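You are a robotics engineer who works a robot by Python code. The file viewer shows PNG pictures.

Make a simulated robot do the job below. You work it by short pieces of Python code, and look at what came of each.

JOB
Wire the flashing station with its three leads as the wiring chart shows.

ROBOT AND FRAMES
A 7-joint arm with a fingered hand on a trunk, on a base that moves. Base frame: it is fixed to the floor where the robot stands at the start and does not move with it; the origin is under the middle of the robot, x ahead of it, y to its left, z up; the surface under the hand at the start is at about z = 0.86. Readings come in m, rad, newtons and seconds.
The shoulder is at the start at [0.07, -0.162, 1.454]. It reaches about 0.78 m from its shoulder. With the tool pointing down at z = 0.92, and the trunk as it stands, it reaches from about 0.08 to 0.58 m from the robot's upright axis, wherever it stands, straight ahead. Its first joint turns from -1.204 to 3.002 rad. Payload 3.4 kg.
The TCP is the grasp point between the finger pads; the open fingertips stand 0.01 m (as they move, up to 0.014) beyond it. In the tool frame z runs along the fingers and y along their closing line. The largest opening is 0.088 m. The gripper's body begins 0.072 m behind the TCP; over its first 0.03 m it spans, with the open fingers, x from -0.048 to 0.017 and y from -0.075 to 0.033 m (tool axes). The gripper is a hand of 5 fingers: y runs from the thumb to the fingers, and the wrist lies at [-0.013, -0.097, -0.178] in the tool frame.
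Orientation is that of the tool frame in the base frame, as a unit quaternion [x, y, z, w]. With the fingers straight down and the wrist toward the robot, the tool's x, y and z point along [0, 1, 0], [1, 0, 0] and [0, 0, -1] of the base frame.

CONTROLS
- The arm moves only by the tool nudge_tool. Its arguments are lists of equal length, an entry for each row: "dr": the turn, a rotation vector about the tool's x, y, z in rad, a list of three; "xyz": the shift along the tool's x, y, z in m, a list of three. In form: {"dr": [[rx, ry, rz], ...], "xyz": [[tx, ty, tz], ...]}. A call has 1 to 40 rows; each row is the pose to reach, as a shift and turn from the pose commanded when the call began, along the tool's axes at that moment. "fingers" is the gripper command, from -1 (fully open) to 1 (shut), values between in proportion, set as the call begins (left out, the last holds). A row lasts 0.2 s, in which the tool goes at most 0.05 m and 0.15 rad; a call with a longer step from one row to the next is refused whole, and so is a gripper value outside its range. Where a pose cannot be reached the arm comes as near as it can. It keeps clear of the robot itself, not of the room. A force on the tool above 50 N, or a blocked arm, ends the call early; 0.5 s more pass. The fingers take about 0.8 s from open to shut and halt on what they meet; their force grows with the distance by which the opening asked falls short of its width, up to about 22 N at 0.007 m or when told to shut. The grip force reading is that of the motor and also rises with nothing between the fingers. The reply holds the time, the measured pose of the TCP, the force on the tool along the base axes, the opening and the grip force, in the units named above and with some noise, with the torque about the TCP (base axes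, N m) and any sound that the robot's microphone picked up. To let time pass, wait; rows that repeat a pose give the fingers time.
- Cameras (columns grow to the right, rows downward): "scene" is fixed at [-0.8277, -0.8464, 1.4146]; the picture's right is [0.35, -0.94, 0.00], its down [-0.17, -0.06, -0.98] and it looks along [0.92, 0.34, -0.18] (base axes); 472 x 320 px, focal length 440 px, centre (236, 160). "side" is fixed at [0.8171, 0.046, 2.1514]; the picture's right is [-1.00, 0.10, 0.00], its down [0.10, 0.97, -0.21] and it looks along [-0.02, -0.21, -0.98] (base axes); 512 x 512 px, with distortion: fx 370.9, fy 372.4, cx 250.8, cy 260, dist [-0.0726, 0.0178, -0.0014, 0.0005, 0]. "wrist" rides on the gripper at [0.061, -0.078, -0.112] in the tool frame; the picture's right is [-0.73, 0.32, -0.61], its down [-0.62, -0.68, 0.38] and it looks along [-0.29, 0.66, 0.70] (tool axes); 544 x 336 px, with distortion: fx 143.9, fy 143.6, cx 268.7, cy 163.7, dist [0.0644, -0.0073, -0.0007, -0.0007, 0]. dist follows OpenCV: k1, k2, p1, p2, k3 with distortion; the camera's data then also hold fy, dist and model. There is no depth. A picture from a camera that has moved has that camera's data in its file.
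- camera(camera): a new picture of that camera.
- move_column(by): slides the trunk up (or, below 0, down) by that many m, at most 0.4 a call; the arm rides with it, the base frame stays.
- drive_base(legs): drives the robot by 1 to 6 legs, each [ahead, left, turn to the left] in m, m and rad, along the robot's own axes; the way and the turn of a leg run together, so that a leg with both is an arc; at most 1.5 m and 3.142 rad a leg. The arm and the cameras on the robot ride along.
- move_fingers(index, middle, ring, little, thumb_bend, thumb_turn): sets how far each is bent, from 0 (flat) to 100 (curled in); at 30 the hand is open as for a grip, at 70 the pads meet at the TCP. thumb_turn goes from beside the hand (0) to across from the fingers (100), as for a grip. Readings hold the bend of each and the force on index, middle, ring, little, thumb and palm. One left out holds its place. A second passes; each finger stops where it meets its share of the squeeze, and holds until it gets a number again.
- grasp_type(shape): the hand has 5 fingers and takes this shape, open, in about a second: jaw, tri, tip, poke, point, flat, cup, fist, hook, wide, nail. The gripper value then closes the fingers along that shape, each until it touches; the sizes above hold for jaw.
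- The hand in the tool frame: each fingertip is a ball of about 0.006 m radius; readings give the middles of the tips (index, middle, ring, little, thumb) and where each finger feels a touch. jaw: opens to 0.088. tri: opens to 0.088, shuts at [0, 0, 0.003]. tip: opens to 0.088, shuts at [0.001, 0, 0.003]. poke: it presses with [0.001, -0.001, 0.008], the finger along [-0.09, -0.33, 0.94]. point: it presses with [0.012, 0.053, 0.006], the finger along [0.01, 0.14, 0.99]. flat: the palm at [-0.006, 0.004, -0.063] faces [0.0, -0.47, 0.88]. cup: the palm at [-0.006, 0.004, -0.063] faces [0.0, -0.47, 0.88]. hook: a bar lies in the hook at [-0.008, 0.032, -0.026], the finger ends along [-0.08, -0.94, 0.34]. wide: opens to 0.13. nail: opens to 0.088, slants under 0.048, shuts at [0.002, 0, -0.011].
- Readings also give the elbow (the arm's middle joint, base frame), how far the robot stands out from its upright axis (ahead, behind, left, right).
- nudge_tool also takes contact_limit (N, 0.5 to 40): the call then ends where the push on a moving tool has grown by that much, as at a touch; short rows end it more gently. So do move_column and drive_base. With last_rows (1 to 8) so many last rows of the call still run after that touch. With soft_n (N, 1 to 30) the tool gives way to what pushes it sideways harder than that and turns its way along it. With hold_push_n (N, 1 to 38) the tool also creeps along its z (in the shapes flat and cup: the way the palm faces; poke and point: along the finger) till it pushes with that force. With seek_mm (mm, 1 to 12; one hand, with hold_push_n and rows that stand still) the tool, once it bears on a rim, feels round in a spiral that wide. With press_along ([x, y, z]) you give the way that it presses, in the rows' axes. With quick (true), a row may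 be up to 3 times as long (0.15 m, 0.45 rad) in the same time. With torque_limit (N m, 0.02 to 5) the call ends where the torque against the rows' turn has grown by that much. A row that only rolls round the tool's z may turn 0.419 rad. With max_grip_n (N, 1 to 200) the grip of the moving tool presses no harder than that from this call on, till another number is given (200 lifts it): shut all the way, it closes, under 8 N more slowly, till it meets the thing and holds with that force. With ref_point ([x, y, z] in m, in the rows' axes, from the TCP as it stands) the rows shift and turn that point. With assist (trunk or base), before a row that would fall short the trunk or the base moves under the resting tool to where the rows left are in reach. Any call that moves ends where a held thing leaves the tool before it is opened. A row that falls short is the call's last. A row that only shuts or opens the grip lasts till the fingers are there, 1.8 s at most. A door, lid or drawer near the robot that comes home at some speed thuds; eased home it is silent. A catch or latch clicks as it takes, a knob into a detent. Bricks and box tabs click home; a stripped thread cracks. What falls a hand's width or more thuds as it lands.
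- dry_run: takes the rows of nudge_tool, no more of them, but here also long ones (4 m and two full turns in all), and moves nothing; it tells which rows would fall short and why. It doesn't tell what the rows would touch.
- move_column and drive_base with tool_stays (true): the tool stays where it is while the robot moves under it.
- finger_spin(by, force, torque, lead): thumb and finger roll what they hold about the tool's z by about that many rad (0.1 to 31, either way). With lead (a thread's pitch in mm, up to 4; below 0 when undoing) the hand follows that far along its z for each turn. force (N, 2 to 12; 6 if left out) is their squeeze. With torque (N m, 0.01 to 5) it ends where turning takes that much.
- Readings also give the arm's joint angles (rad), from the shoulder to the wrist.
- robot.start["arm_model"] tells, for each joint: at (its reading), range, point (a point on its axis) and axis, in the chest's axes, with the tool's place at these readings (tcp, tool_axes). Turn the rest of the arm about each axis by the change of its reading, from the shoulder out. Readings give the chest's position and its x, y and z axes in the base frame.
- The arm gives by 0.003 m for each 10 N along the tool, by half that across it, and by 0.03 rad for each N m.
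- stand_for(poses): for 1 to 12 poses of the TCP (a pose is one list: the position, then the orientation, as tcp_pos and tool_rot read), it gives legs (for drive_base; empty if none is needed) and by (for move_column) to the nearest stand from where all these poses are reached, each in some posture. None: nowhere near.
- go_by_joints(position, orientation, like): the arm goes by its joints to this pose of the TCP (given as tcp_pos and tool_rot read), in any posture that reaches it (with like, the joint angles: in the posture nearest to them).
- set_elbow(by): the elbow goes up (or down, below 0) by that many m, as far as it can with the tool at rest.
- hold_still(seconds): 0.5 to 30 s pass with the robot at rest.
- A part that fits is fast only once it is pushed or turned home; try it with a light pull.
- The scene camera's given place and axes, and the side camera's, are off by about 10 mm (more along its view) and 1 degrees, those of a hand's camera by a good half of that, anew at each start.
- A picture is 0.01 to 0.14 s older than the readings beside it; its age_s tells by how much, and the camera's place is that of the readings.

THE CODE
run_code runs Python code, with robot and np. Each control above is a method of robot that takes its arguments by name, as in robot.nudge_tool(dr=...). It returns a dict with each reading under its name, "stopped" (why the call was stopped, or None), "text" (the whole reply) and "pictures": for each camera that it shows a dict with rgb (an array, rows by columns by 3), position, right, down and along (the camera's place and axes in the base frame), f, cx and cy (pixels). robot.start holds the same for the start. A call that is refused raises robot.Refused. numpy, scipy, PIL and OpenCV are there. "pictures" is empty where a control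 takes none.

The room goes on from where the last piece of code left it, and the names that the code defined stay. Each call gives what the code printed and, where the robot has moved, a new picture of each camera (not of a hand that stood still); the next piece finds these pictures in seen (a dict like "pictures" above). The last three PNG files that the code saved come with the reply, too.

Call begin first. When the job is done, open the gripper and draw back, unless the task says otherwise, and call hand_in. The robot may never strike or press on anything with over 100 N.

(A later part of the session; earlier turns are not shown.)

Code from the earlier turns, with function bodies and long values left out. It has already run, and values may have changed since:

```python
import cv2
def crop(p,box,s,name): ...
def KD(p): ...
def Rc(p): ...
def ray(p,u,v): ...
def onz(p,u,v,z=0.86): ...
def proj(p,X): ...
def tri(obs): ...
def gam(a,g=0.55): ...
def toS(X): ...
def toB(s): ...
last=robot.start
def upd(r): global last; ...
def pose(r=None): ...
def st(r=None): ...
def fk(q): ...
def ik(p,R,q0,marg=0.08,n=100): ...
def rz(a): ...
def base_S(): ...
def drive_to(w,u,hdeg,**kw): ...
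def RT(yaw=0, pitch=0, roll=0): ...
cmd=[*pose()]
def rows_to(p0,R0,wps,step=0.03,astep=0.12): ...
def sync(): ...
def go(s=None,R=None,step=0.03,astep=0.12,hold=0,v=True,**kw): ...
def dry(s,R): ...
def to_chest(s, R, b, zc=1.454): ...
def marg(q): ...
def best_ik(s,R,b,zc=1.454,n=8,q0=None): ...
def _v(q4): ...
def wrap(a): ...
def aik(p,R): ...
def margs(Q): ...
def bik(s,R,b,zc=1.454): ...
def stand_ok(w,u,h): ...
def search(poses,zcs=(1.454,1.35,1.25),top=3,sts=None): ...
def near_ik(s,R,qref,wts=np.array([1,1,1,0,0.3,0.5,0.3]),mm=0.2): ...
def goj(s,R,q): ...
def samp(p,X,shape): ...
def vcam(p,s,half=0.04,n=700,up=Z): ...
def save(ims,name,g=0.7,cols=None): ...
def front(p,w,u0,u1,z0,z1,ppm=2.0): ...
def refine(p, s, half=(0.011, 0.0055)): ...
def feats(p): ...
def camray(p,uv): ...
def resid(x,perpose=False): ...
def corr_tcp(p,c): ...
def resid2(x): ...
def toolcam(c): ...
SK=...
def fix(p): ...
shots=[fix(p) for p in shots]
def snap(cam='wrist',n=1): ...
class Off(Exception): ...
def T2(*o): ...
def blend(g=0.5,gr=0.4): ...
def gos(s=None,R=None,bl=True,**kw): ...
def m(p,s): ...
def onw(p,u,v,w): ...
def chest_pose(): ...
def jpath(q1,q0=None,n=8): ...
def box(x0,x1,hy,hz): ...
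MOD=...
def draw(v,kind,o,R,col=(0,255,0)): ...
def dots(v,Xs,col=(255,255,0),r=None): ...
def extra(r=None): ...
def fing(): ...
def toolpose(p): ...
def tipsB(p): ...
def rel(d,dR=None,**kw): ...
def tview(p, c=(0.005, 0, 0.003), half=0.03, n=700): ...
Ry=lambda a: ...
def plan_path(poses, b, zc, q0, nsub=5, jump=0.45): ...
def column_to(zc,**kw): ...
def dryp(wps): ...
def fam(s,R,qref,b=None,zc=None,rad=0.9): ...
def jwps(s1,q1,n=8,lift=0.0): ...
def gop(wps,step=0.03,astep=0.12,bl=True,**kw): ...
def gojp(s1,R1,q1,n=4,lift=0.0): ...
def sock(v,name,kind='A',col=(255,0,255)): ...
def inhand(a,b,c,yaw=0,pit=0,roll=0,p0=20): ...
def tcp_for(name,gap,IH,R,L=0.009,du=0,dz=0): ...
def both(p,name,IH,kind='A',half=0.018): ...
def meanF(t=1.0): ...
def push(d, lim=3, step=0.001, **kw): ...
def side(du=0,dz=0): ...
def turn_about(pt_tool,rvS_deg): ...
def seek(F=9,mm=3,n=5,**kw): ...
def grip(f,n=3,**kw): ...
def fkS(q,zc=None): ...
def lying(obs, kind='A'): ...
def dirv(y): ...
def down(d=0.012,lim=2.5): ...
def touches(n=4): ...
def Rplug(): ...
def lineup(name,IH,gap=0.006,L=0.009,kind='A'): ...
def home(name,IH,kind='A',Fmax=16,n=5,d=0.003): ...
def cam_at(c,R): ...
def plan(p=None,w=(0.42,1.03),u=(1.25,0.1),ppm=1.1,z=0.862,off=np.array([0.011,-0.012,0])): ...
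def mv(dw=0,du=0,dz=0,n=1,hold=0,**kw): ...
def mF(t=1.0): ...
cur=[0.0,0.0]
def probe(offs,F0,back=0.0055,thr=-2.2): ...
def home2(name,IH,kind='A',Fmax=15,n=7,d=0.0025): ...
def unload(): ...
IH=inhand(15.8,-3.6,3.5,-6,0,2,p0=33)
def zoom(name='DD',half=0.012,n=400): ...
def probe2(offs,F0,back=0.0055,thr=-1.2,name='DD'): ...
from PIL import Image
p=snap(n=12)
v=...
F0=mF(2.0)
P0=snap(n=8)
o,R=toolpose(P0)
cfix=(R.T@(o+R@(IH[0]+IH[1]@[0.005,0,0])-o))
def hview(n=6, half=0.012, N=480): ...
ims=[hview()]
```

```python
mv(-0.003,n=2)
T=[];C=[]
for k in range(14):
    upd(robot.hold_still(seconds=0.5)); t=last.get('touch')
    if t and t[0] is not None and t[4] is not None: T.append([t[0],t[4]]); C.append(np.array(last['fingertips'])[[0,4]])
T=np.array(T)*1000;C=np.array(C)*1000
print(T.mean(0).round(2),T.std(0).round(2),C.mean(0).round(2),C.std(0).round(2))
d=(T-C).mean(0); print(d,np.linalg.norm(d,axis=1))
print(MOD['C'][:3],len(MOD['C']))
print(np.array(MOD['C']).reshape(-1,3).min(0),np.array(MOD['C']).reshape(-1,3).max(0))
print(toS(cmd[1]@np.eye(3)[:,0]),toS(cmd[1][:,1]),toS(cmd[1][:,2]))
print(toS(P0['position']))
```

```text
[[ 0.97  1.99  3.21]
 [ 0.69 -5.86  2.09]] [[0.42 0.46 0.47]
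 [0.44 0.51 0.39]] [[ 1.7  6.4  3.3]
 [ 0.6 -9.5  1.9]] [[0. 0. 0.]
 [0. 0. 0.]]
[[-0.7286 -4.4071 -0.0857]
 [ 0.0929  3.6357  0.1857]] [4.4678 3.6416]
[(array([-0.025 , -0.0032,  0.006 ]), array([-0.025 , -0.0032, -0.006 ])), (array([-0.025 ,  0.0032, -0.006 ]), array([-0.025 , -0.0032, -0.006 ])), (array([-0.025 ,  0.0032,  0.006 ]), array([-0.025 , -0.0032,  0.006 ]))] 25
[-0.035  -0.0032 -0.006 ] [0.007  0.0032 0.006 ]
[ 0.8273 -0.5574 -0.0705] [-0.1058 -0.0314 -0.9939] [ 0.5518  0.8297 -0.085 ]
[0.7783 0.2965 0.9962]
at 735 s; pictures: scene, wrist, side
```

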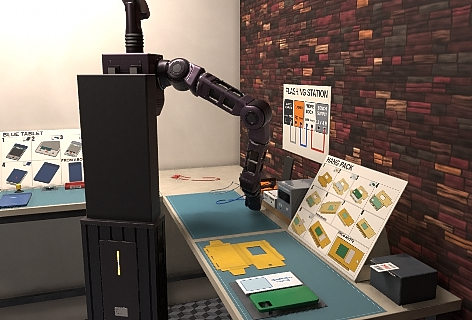

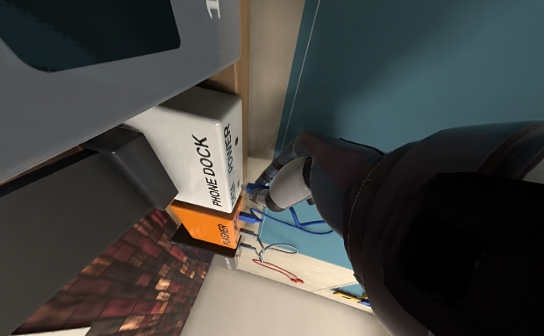

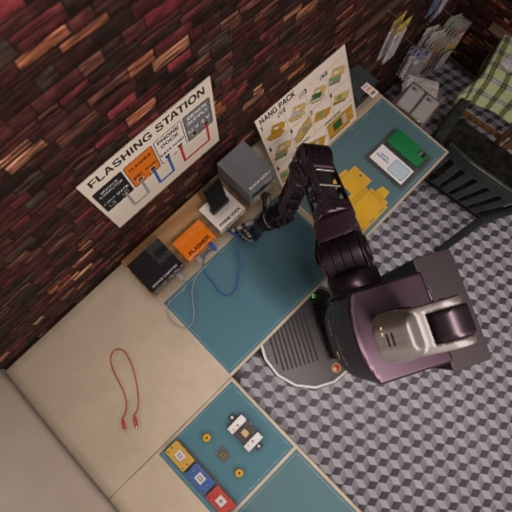

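```python
def hv(i,half=0.02,N=320):
    q=dict(P0); q['rgb']=shots[i]['rgb']; o,R=toolpose(P0)
    im=np.ascontiguousarray(vcam(q,toS(o+R@(cfix-IH[1]@[0.008,0,0])),half,N)['rgb']); cv2.putText(im,str(i),(5,20),0,0.7,(0,255,0),2)
    for k in range(0,N,40): im[k,::4]=255; im[::4,k]=255
    return im
for i in range(130,158): print(i,toS(shots[i]['tp']).round(4),end='; ')
save([hv(i) for i in (134,136,138,139,140,141,142,143,144,146,150,157)],'a.png',0.7,cols=4)
```

```text
130 [0.7506 0.4376 0.9304]; 131 [0.7964 0.432  0.9054]; 132 [0.7964 0.432  0.9054]; 133 [0.7976 0.4303 0.9055]; 134 [0.7993 0.4308 0.905 ]; 135 [0.8008 0.4303 0.906 ]; 136 [0.8013 0.4309 0.9062]; 137 [0.8022 0.4308 0.9061]; 138 [0.8035 0.4293 0.9057]; 139 [0.8008 0.4292 0.9065]; 140 [0.8046 0.4294 0.9055]; 141 [0.8011 0.4285 0.9054]; 142 [0.8037 0.4288 0.9054]; 143 [0.8009 0.4299 0.9041]; 144 [0.8047 0.429  0.9053]; 145 [0.7991 0.4295 0.9051]; 146 [0.805  0.4307 0.9061]; 147 [0.799  0.429  0.9051]; 148 [0.803  0.4289 0.9066]; 149 [0.7923 0.4302 0.9065]; 150 [0.7922 0.4301 0.9065]; 151 [0.7922 0.4301 0.9065]; 152 [0.7922 0.4301 0.9065]; 153 [0.7922 0.4301 0.9065]; 154 [0.7922 0.4301 0.9065]; 155 [0.7922 0.4301 0.9065]; 156 [0.7922 0.4301 0.9065]; 157 [0.7922 0.4301 0.9065];
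at 735 s; pictures: a.png
```

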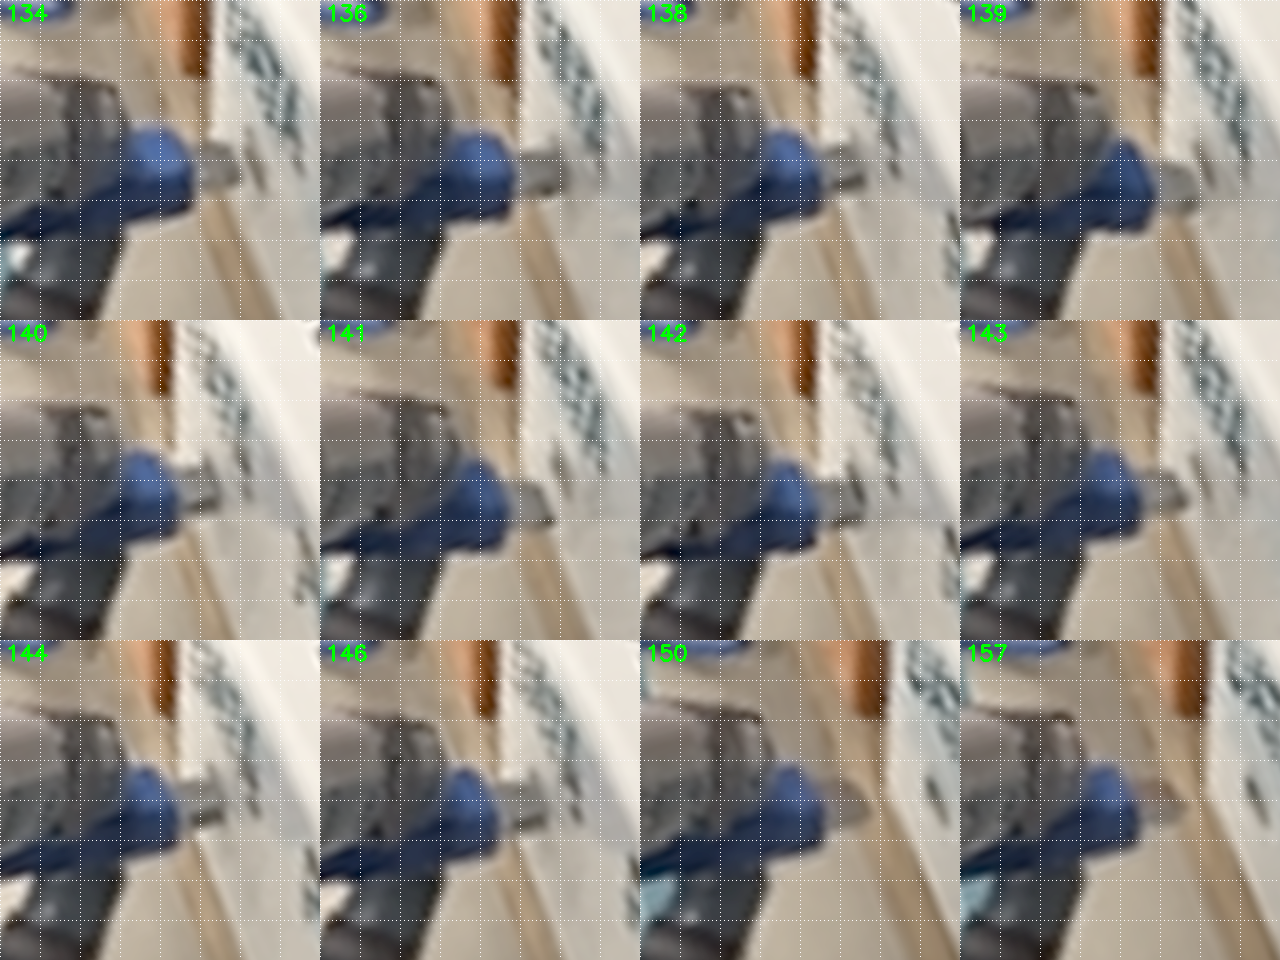

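```python
def poke(offs,back=0.0062,thr=-0.6):
    ims=[];ims2=[]
    for du,dz in offs:
        mv(0,(du-cur[0])/1000,(dz-cur[1])/1000); cur[:]=[du,dz]
        mv(back-0.003,n=2); F1=mF(1.0); a=hview(4,N=300)
        mv(0.003,n=3); F=mF(1.5)-F0; print((du,dz),toS(last['tcp_pos']),(F1-F0).round(1),F.round(1),last['finger forces'][0]); ims.append(np.vstack([a,hview(4,N=300)]))
        if F[0]>thr: print('free'); break
        mv(-back,n=2)
    save(ims,'a.png',0.8,cols=min(5,len(ims)))
F0=mF(3.0); print(F0)
poke([(-2.2,0.1),(-3.3,0.8),(0.2,-1.5)])
```

```text
[-0.1563  0.0778 -0.4   ]
(-2.2, 0.1) [0.8038 0.4262 0.9059] [ 0.  -0.4  0.2] [-1.7  0.2  0.5] 4.9
(-3.3, 0.8) [0.8043 0.4257 0.9061] [ 0.2 -0.2  0.5] [-1.6 -0.5 -0.3] 5.1
(0.2, -1.5) [0.8063 0.4302 0.9042] [-0.   0.1  0.5] [0.3 0.  0.2] 4.9
free
at 754 s; pictures: scene, wrist, side, a.png
```

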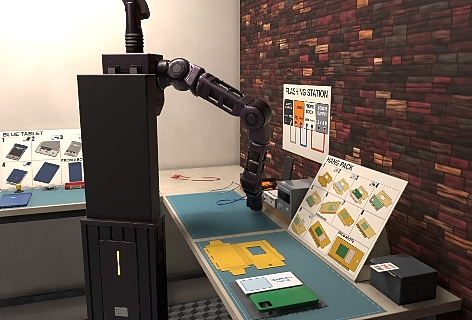

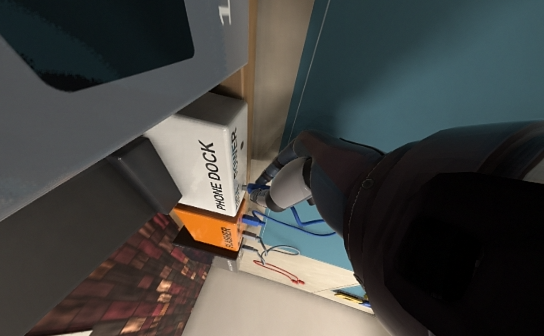

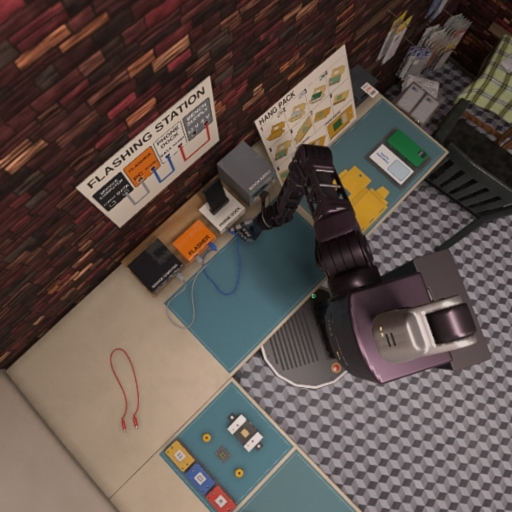

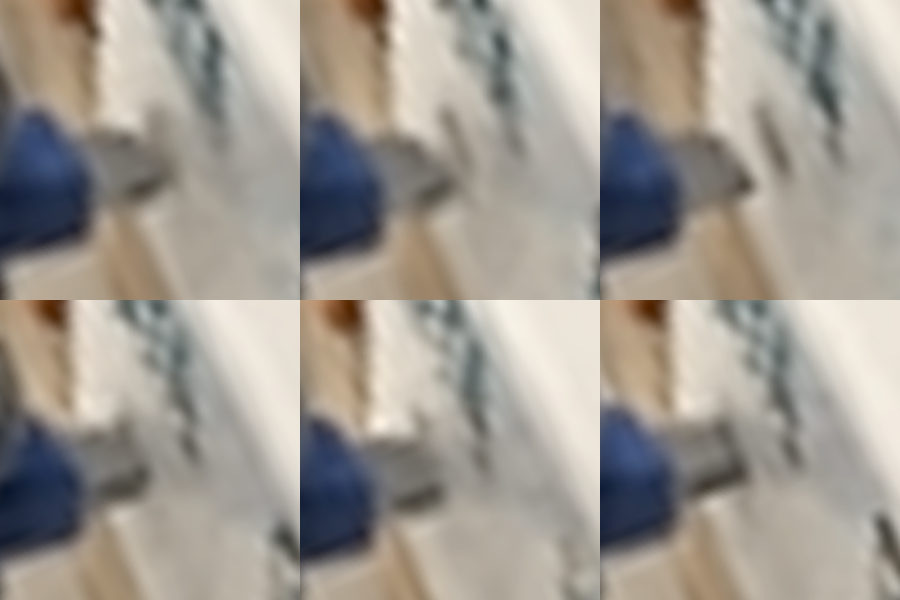

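```python
ims=[]
for k in range(5):
    mv(0.001,n=2); F=mF(1.5)-F0; print(toS(last['tcp_pos']),F.round(1),last['finger forces'][0]); ims.append(hview(4,half=0.016,N=400))
    if F[0]<-1.5: break
save(ims,'a.png',0.8,cols=3)
```

```text
[0.8053 0.4283 0.9021] [-0.8 -0.4  0.4] 4.9
[0.8062 0.4294 0.9033] [-2.2 -0.8  0.4] 10.6
at 758 s; pictures: scene, wrist, side, a.png
```

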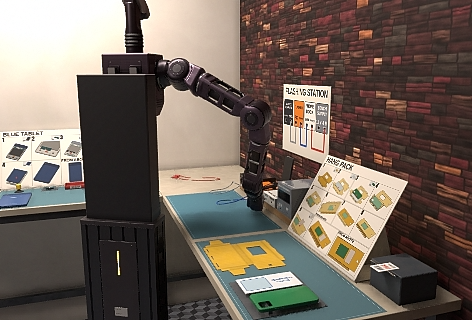

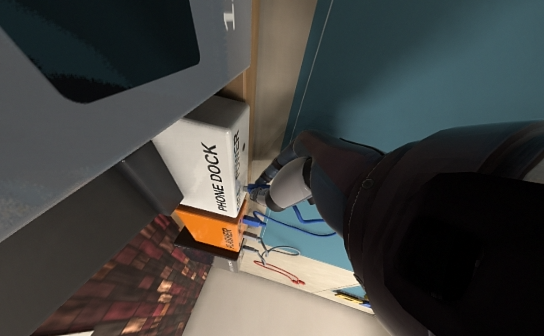

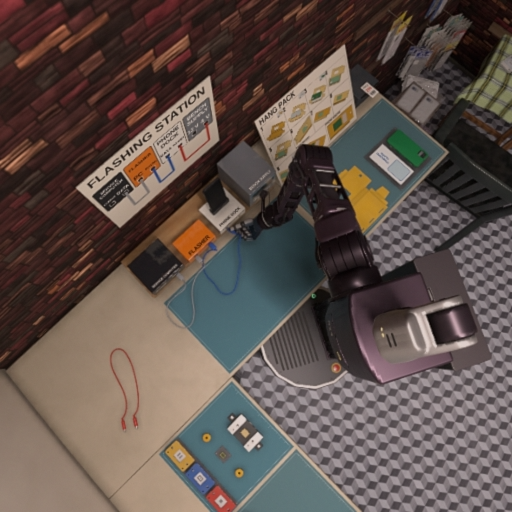

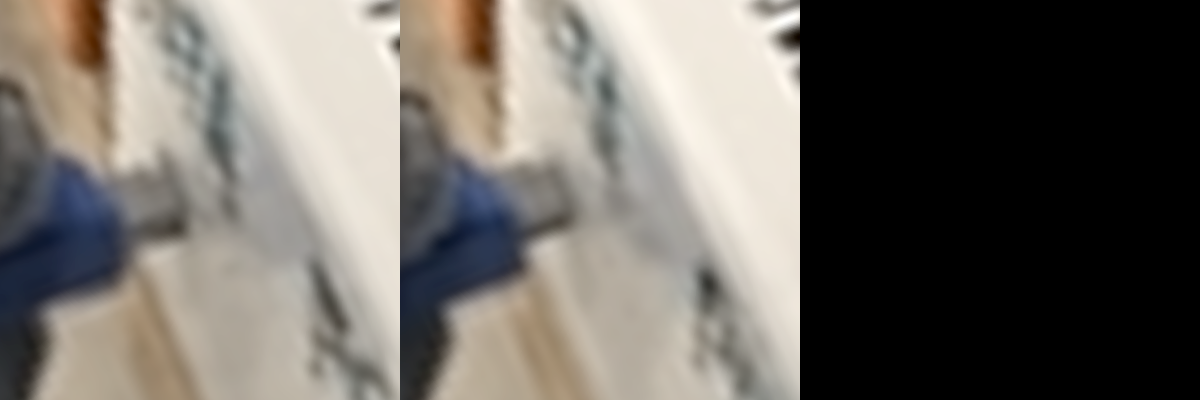

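```python
ims=[hview(4,half=0.02,N=400)]
mv(-0.0007,n=1)
for k in range(5):
    mv(0,0.001,0,n=2); F=mF(1.5)-F0; print(toS(last['tcp_pos']),F.round(1),last['finger forces'][0]); ims.append(hview(4,half=0.02,N=400))
save(ims,'a.png',0.8,cols=3)
```

```text
[0.8065 0.4297 0.9045] [-0.4 -0.4  0.5] 5.1
[0.8054 0.43   0.9053] [-0.5 -0.5 -0.1] 4.9
[0.8057 0.4315 0.9043] [-1.3 -0.6  0.3] 5.0
[0.8055 0.4325 0.9039] [-2.1 -0.8  0.2] 11.1
[0.8055 0.4341 0.9039] [-1.4 -0.5  0.5] 5.3
at 770 s; pictures: scene, wrist, side, a.png
```

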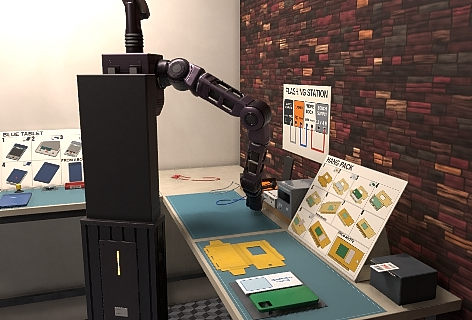

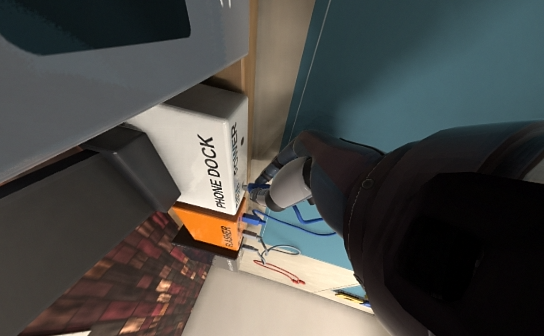

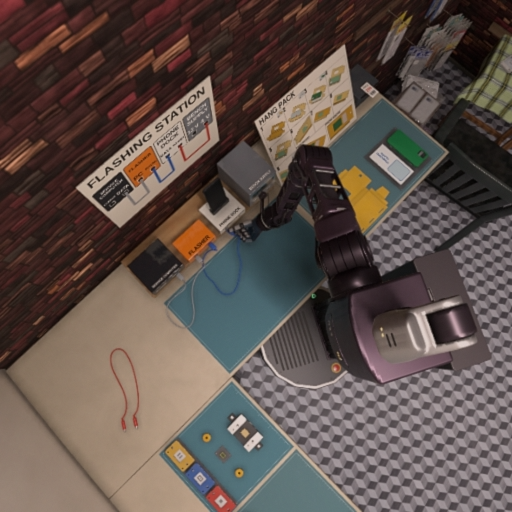

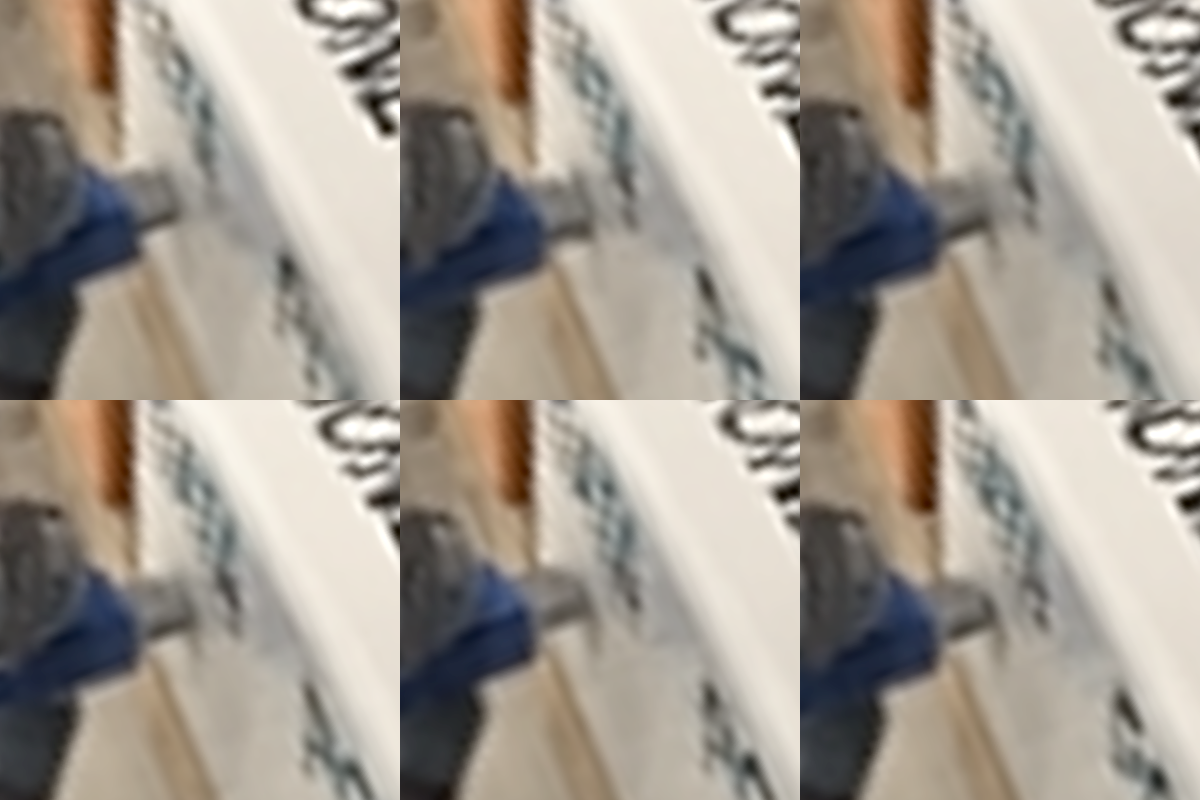

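```python
mv(-0.008,n=3); mF(1.5); print(cur)
p=snap(n=10); fing()
q=dict(P0); q['rgb']=p['rgb']; o,R=toolpose(P0)
pin=np.array([1.0,-2,2.6])/1000
def ihp(al,e,yaw,pit,roll,dy=0):
    # al: pinch->body front, e: centre line offset (+u) from the pinch
    Rr=inhand(0,0,0,yaw,pit,roll,p0=33)[1]; return pin+[0,dy/1000,0]+Rr@np.array([al,0,e])/1000,Rr
ims=[]
for IHx in [ihp(11.5,0,-4,-10,2),ihp(11.5,-1,-4,-15,2),ihp(11.5,-2,-4,-20,2)]:
    c=toS(o+R@(IH[0]-IH[1]@[0.008,0,0]))
    v=vcam(q,c,0.024,600); v2=draw(vcam(q,c,0.024,600),'C',o+R@IHx[0],R@IHx[1]); ims.append(v2['rgb'])
ims.append(v['rgb'])
save(ims,'a.png',0.6,cols=2)
```

```text
[0.2, -1.5]
shot 158
tips [[0.0025, 0.0057, 0.0034], [-0.007, -0.0024, -0.0491], [0.0008, -0.0105, 0.0015]] ff [5.0, 0.0, 0.0, 0.0, 5.0, 0.1] bend [69.0, 100.0, 100.0, 100.0, 65.0, 100.0] {'touch': [[0.0018, 0.0017, 0.0031], None, None, None, [0.0007, -0.0063, 0.0018]]} []
at 772 s; pictures: scene, wrist, side, a.png
```

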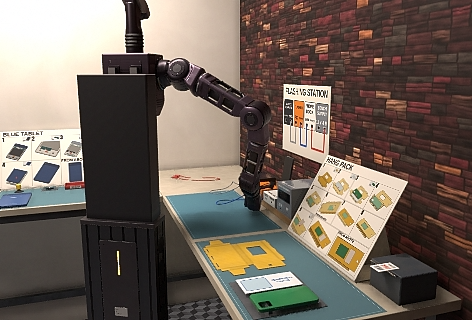

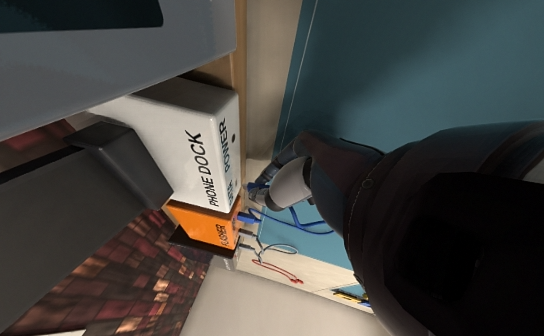

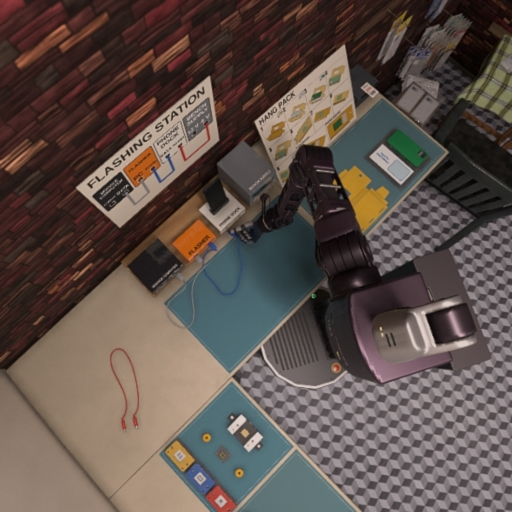

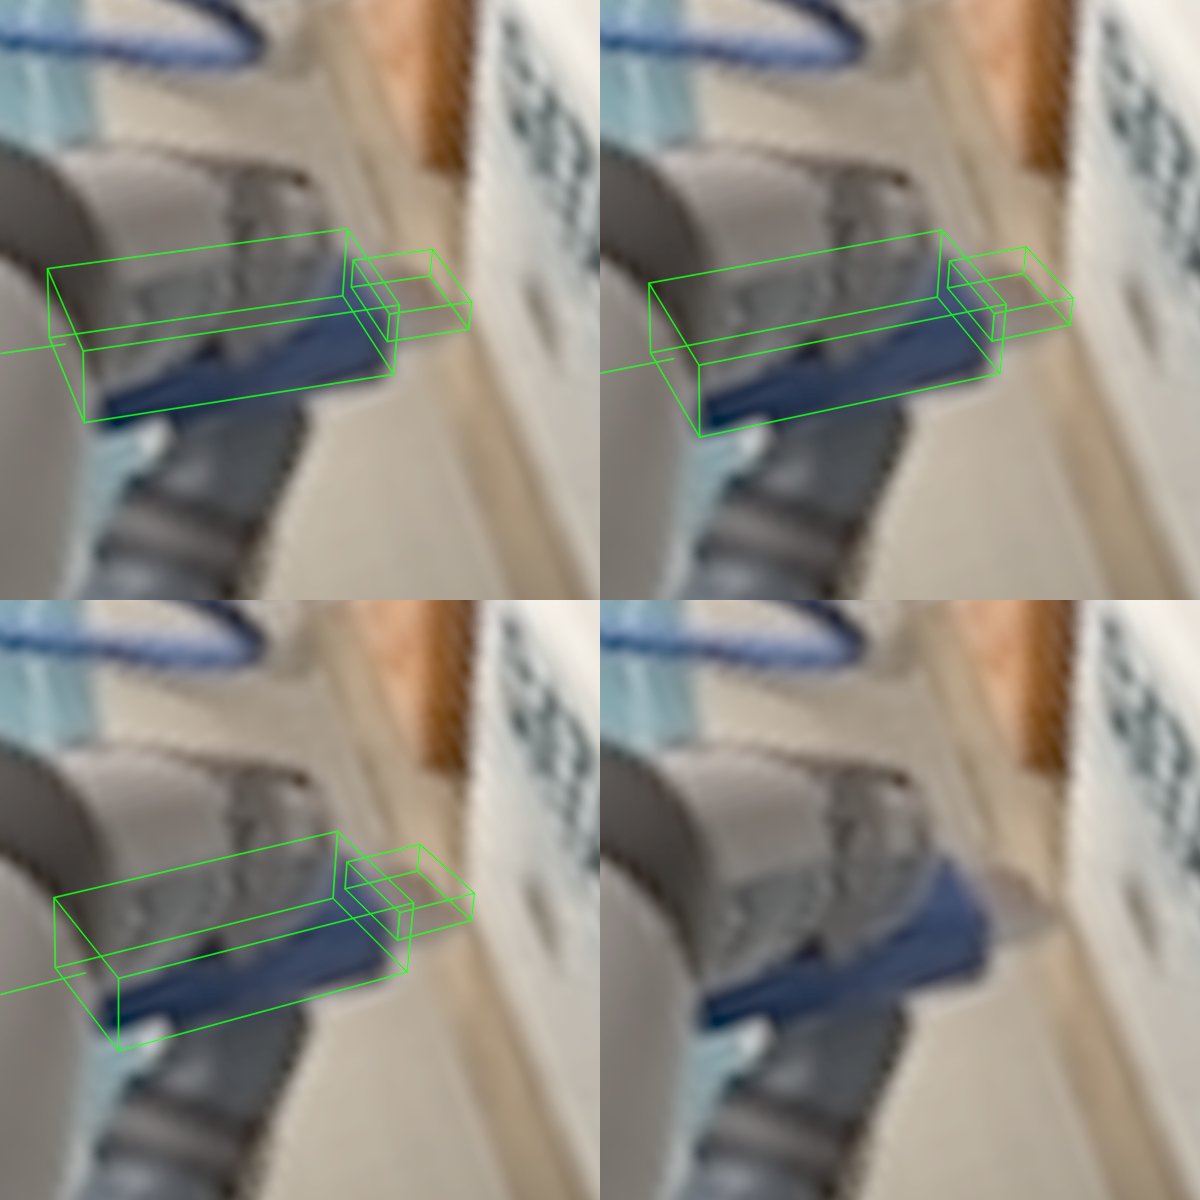

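```python
IH=ihp(10.5,-0.5,-5,-13,2)
tipT=IH[0]+IH[1]@[0.007,0,0]
print('tip before',toS(cmd[0]+cmd[1]@tipT), toS(cmd[1]@IH[1][:,0]))
turn_about(tipT,[0,0,-13])
mv(0,-0.0035,0,n=2)
print('tip',toS(cmd[0]+cmd[1]@tipT), toS(cmd[1]@IH[1][:,0]), toS(cmd[1]@IH[1][:,2]))
F0=mF(2.0); ims=[hview(6,half=0.016,N=400)]
for k in range(2):
    mv(0.0025,n=2); print(toS(last['tcp_pos']),(mF(1.0)-F0).round(2)); ims.append(hview(6,half=0.016,N=400))
save(ims,'a.png',0.8,cols=3); st()
```

```text
tip before [0.8191 0.44   0.9058] [ 0.9769  0.2123 -0.0253]
t 774.1 stop None S [0.797  0.4397 0.9027] F [-0.  -1.3 -1. ] open 0.0054 grip 5.2 q [-0.45  1.11 -0.8   1.6  -1.08 -0.69 -0.62]
tip [0.8191 0.4365 0.9058] [ 0.9996 -0.0128 -0.0253] [0.013  0.9999 0.007 ]
[0.799  0.4342 0.9031] [-0.34  0.12  0.14]
[0.8022 0.4338 0.9035] [-0.01 -0.04  0.03]
t 780.8 stop None S [0.802  0.4339 0.9035] F [-0.7 -0.6  0.1] open 0.0053 grip 5.4 q [-0.46  1.12 -0.8   1.58 -1.1  -0.68 -0.58]
at 781 s; pictures: scene, wrist, side, a.png
```

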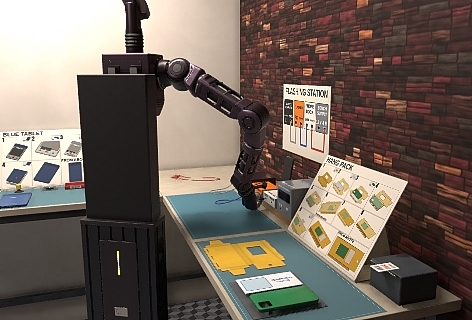

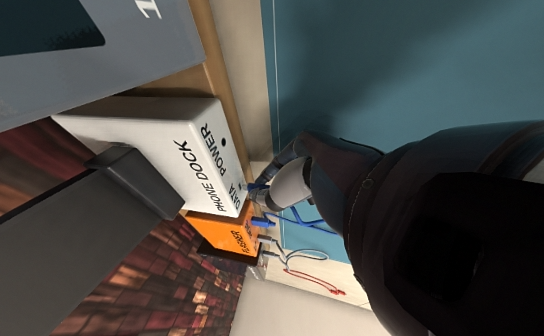

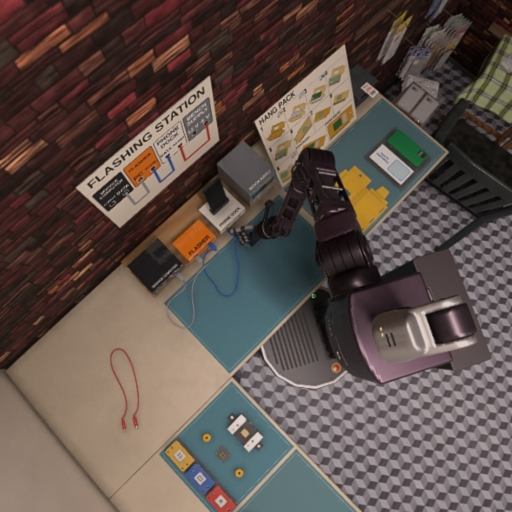

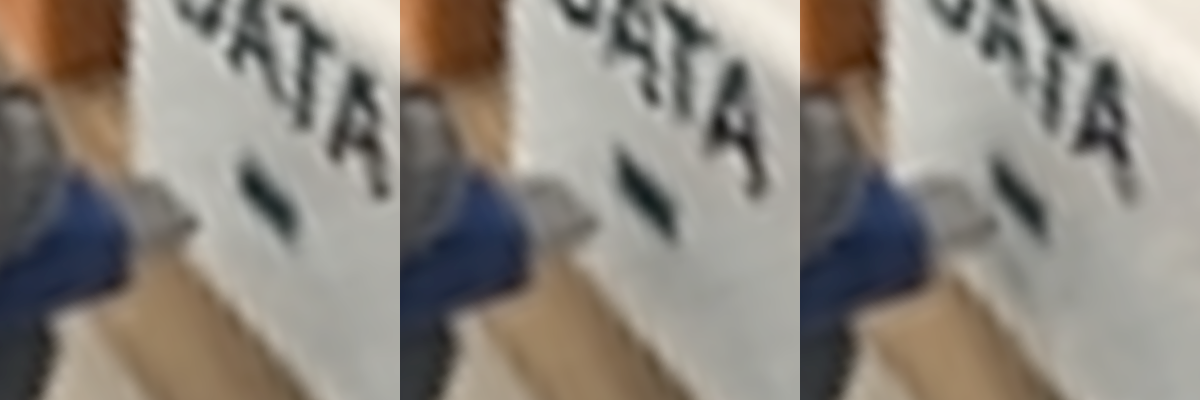

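```python
ims=[]
for k,d in enumerate([0.002,0.0015,0.001,0.001,0.001,0.001]):
    mv(d,n=2); F=mF(1.5)-F0; print(toS(last['tcp_pos']),F.round(1),last['finger forces'][0]); ims.append(hview(4,half=0.016,N=400))
    if F[0]<-1.2: break
save(ims,'a.png',0.8,cols=3)
```

```text
[0.8034 0.4358 0.9036] [-0.2  0.  -0.1] 4.6
[0.8045 0.4338 0.9045] [-2.4  0.2 -0.5] 5.2
at 785 s; pictures: scene, wrist, side, a.png
```

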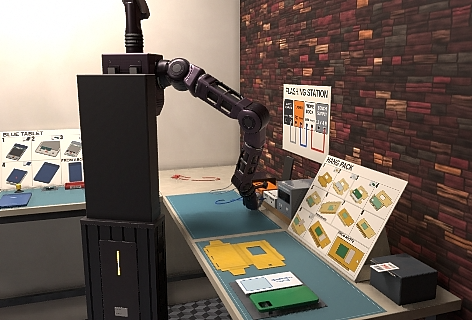

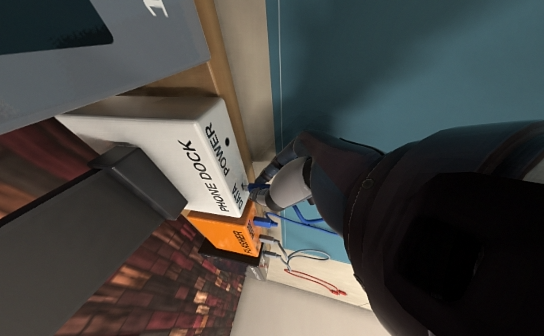

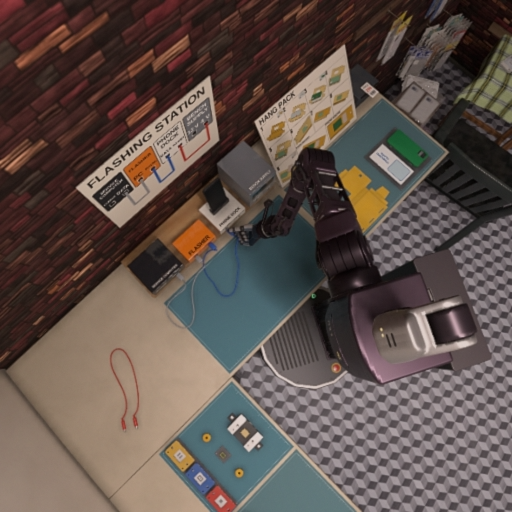

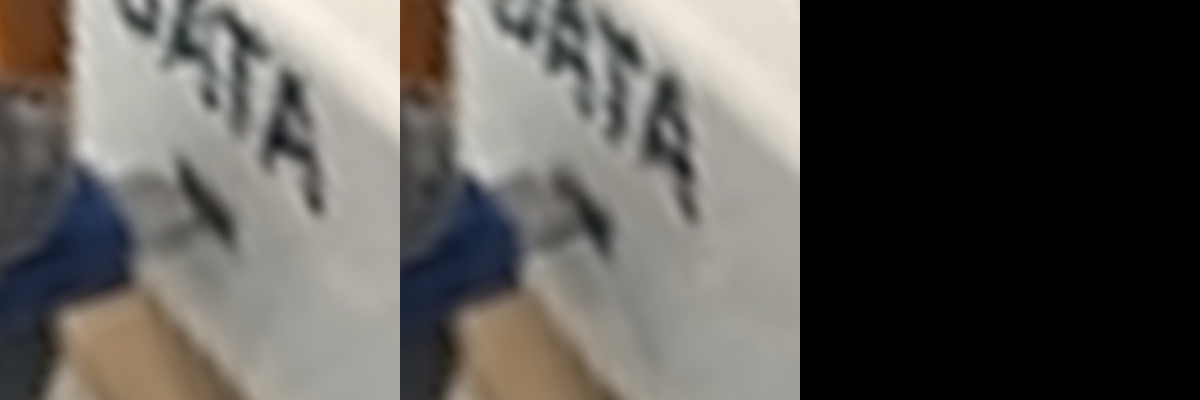

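```python
mv(-0.003,n=2); mv(0,-0.0018,0.0002,n=2); mF(1.0)
ims=[hview(4,half=0.016,N=400)]
for k,d in enumerate([0.0015,0.001,0.001,0.001,0.001]):
    mv(d,n=2); F=mF(1.5)-F0; print(toS(last['tcp_pos']),F.round(1),last['finger forces'][0]); ims.append(hview(4,half=0.016,N=400))
    if F[0]<-1.0: break
save(ims,'a.png',0.8,cols=3)
```

```text
[0.806  0.4343 0.9058] [-1.3  0.3 -0.1] 5.2
at 790 s; pictures: scene, wrist, side, a.png
```

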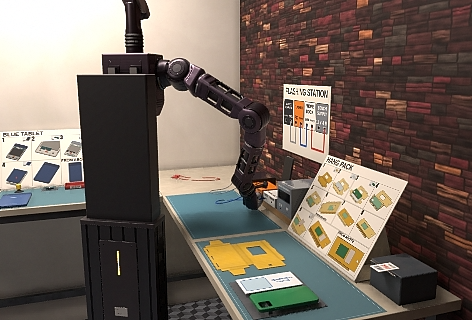

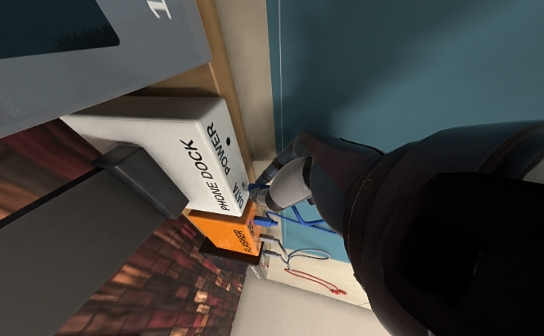

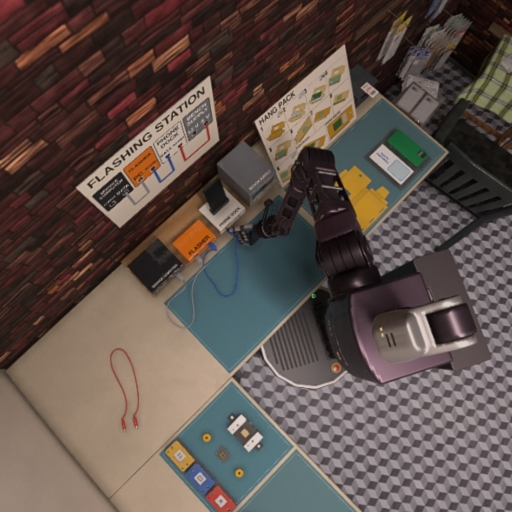

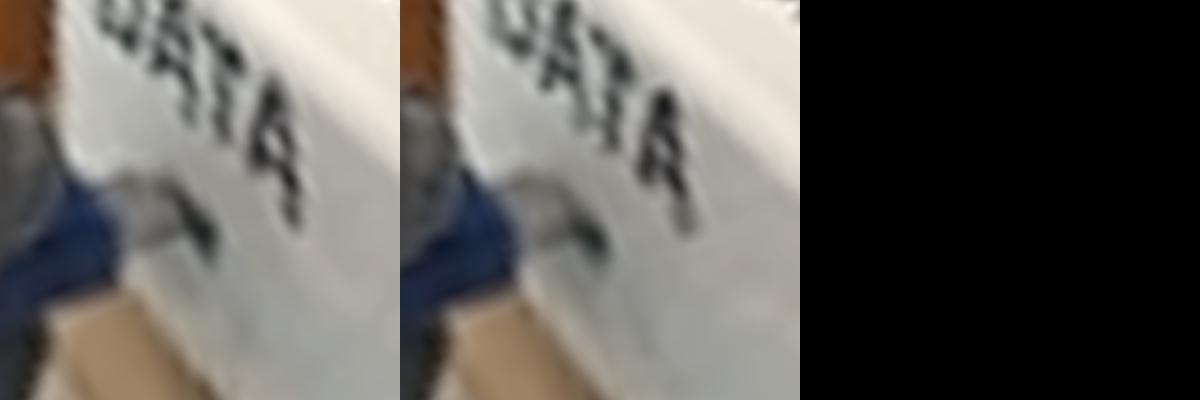

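```python
def blob(im,x0,y0,r=55):
    g=im.astype(float).mean(2)
    for it in range(3):
        ys,xs=np.mgrid[0:g.shape[0],0:g.shape[1]]
        # ellipse along the slot
        a=((xs-x0)*0.62+(ys-y0)*0.78)/r; b=((xs-x0)*0.78-(ys-y0)*0.62)/(r*0.45); m=a*a+b*b<1
        bg=np.percentile(g[m],85); w=np.clip(bg-12-g,0,None)*m
        x0=(w*xs).sum()/w.sum(); y0=(w*ys).sum()/w.sum()
    return np.array([x0,y0])
mv(-0.008,n=3); mF(1.0)
ims=[];b=np.array([270,200.])
def rep(tag):
    global b
    im=hview(3,half=0.016,N=400); b=blob(im,*b); print(tag,b.round(1),(toS(last['tcp_pos'])*1000).round(1),(toS(cmd[0])*1000).round(1)); im=np.ascontiguousarray(im); cv2.circle(im,tuple(b.astype(int)),3,(255,0,0),-1); ims.append(im)
rep('start')
mF(2.0); rep('hold')
for k in range(2): mv(0,0,0,n=2); mF(0.6); rep('zero')
for k in range(3): mv(0,-0.001,0,n=2); mF(0.6); rep('u-1')
for k in range(2): mv(0,0,-0.001,n=2); mF(0.6); rep('z-1')
for k in range(3): mv(0.001,0,0,n=2); mF(0.6); rep('w+1')
save(ims,'a.png',0.8,cols=4)
```

```text
start [268.8 190. ] [796.3 434.1 905.3] [797.8 434.3 904.8]
hold [268.7 190.2] [796.3 434.1 905.3] [797.8 434.3 904.8]
zero [268.8 190. ] [796.3 434.1 905.3] [797.8 434.3 904.8]
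zero [268.6 190.2] [796.3 434.1 905.3] [797.8 434.3 904.8]
u-1 [266.5 178.4] [794.7 430.8 905. ] [797.8 433.3 904.8]
u-1 [279.8 170. ] [794.4 431.2 903.8] [797.8 432.3 904.8]
u-1 [255.  168.8] [795.1 431.  904.4] [797.8 431.3 904.8]
z-1 [257.  166.1] [796.3 431.3 903.9] [797.8 431.3 903.8]
z-1 [261.7 153.4] [794.7 430.4 904.1] [797.8 431.3 902.8]
w+1 [245.1 147.9] [798.2 430.  902.9] [798.8 431.3 902.8]
w+1 [229.6 144.1] [798.6 430.2 901.6] [799.8 431.3 902.8]
w+1 [220.4 155.1] [799.3 430.  902.3] [800.8 431.3 902.8]
at 807 s; pictures: scene, wrist, side, a.png
```

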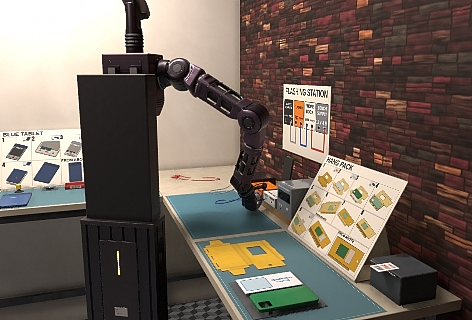

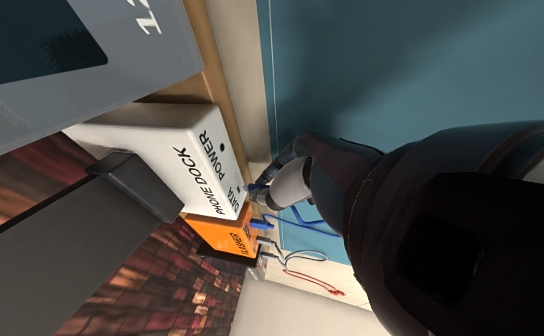

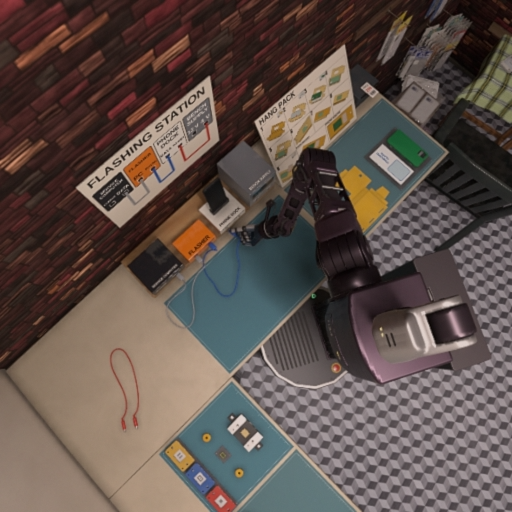

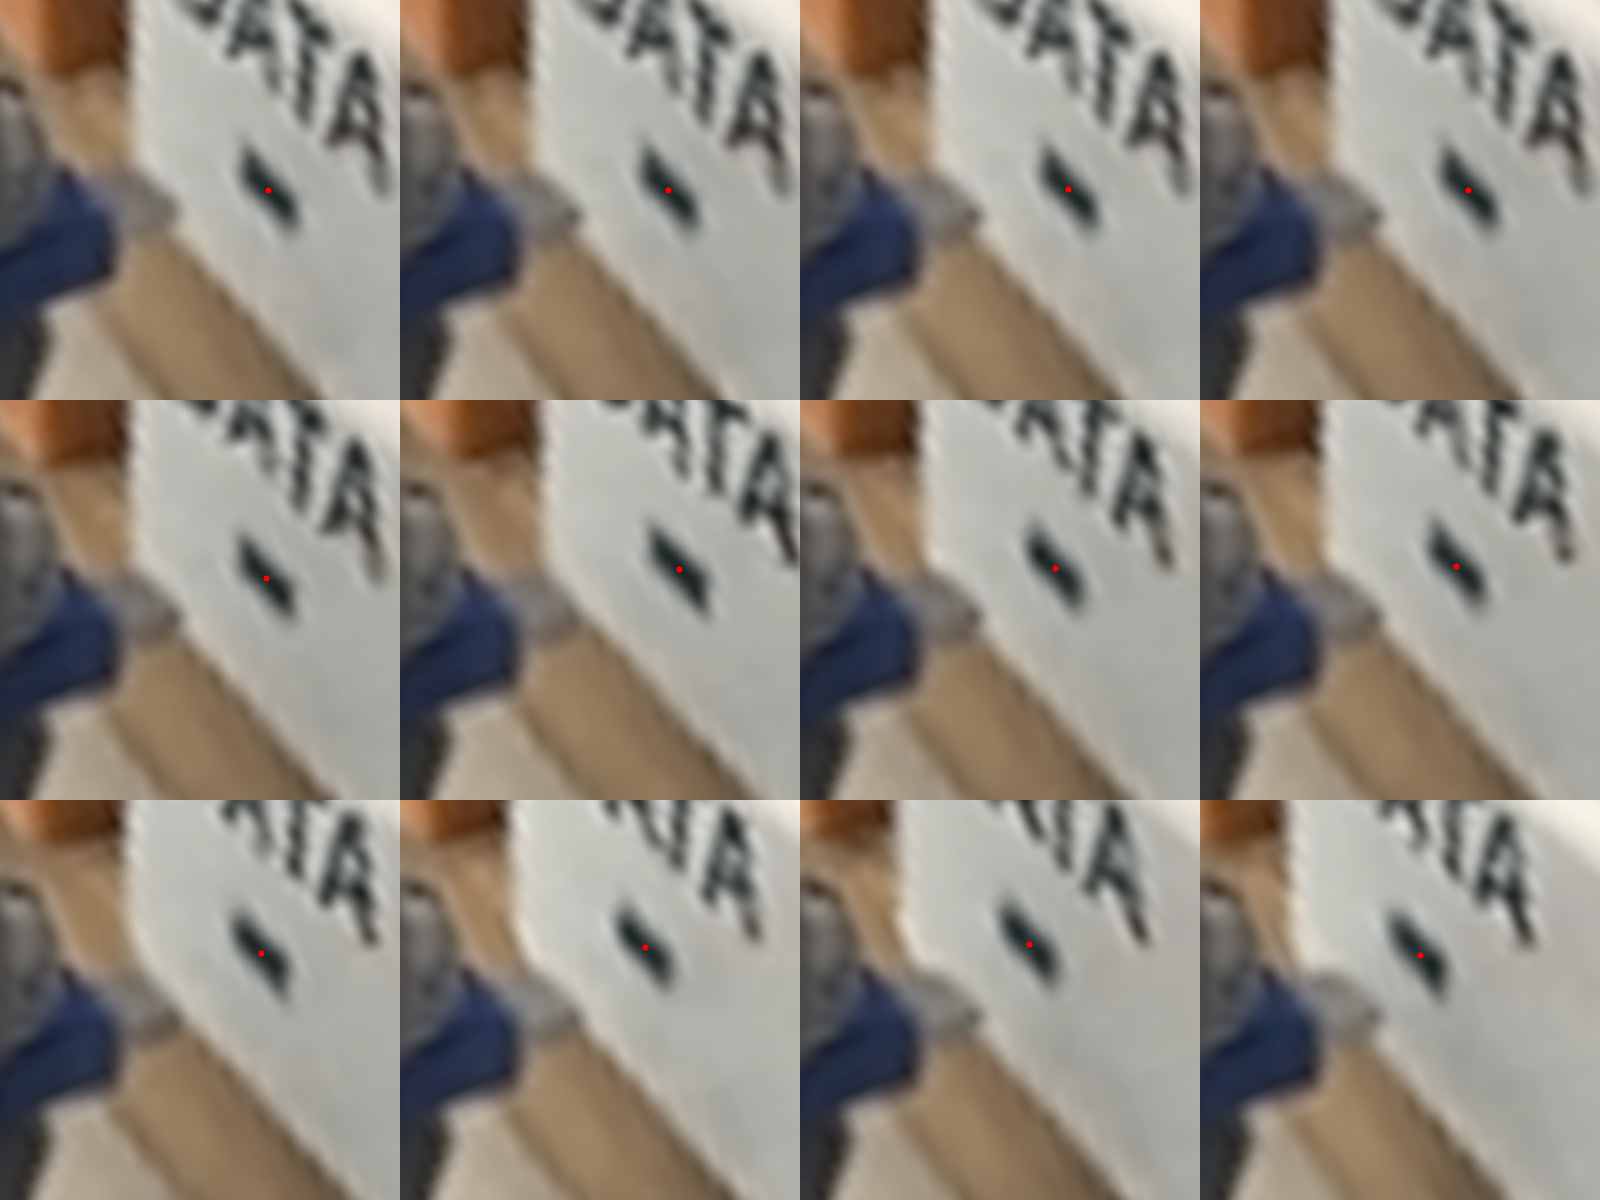

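```python
mv(-0.003,0.002,0.001,n=3); mF(0.6); b=np.array([265,175.]); ims=[]
rep('A')
for k in range(3):
    mv(0,0.001,0,n=2); mF(0.6); rep('B'); mv(0,-0.001,0,n=2); mF(0.6); rep('A')
for k in range(4):
    mv(0,0.0002,0,n=1); mF(0.6); rep('tiny')
```

```text
A [268.3 163.7] [795.1 433.1 904.5] [797.8 433.3 903.8]
B [273.8 175.9] [796.1 434.  904.5] [797.8 434.3 903.8]
A [273.2 155.2] [796.5 433.  902. ] [797.8 433.3 903.8]
B [286.8 163.1] [794.3 433.9 903.1] [797.8 434.3 903.8]
A [272.8 163. ] [796.4 433.1 902.6] [797.8 433.3 903.8]
B [273.5 170.3] [796.5 432.9 904.2] [797.8 434.3 903.8]
A [273.9 170.1] [796.4 432.9 904.2] [797.8 433.3 903.8]
tiny [273.7 170.2] [796.5 432.9 904.2] [797.8 433.5 903.8]
tiny [274. 161.] [794.9 433.1 903.3] [797.8 433.7 903.8]
tiny [275.2 168.3] [795.5 432.1 903.6] [797.8 433.9 903.8]
tiny [275.6 168.4] [795.4 432.2 903.6] [797.8 434.1 903.8]
at 820 s; pictures: scene, wrist, side
```

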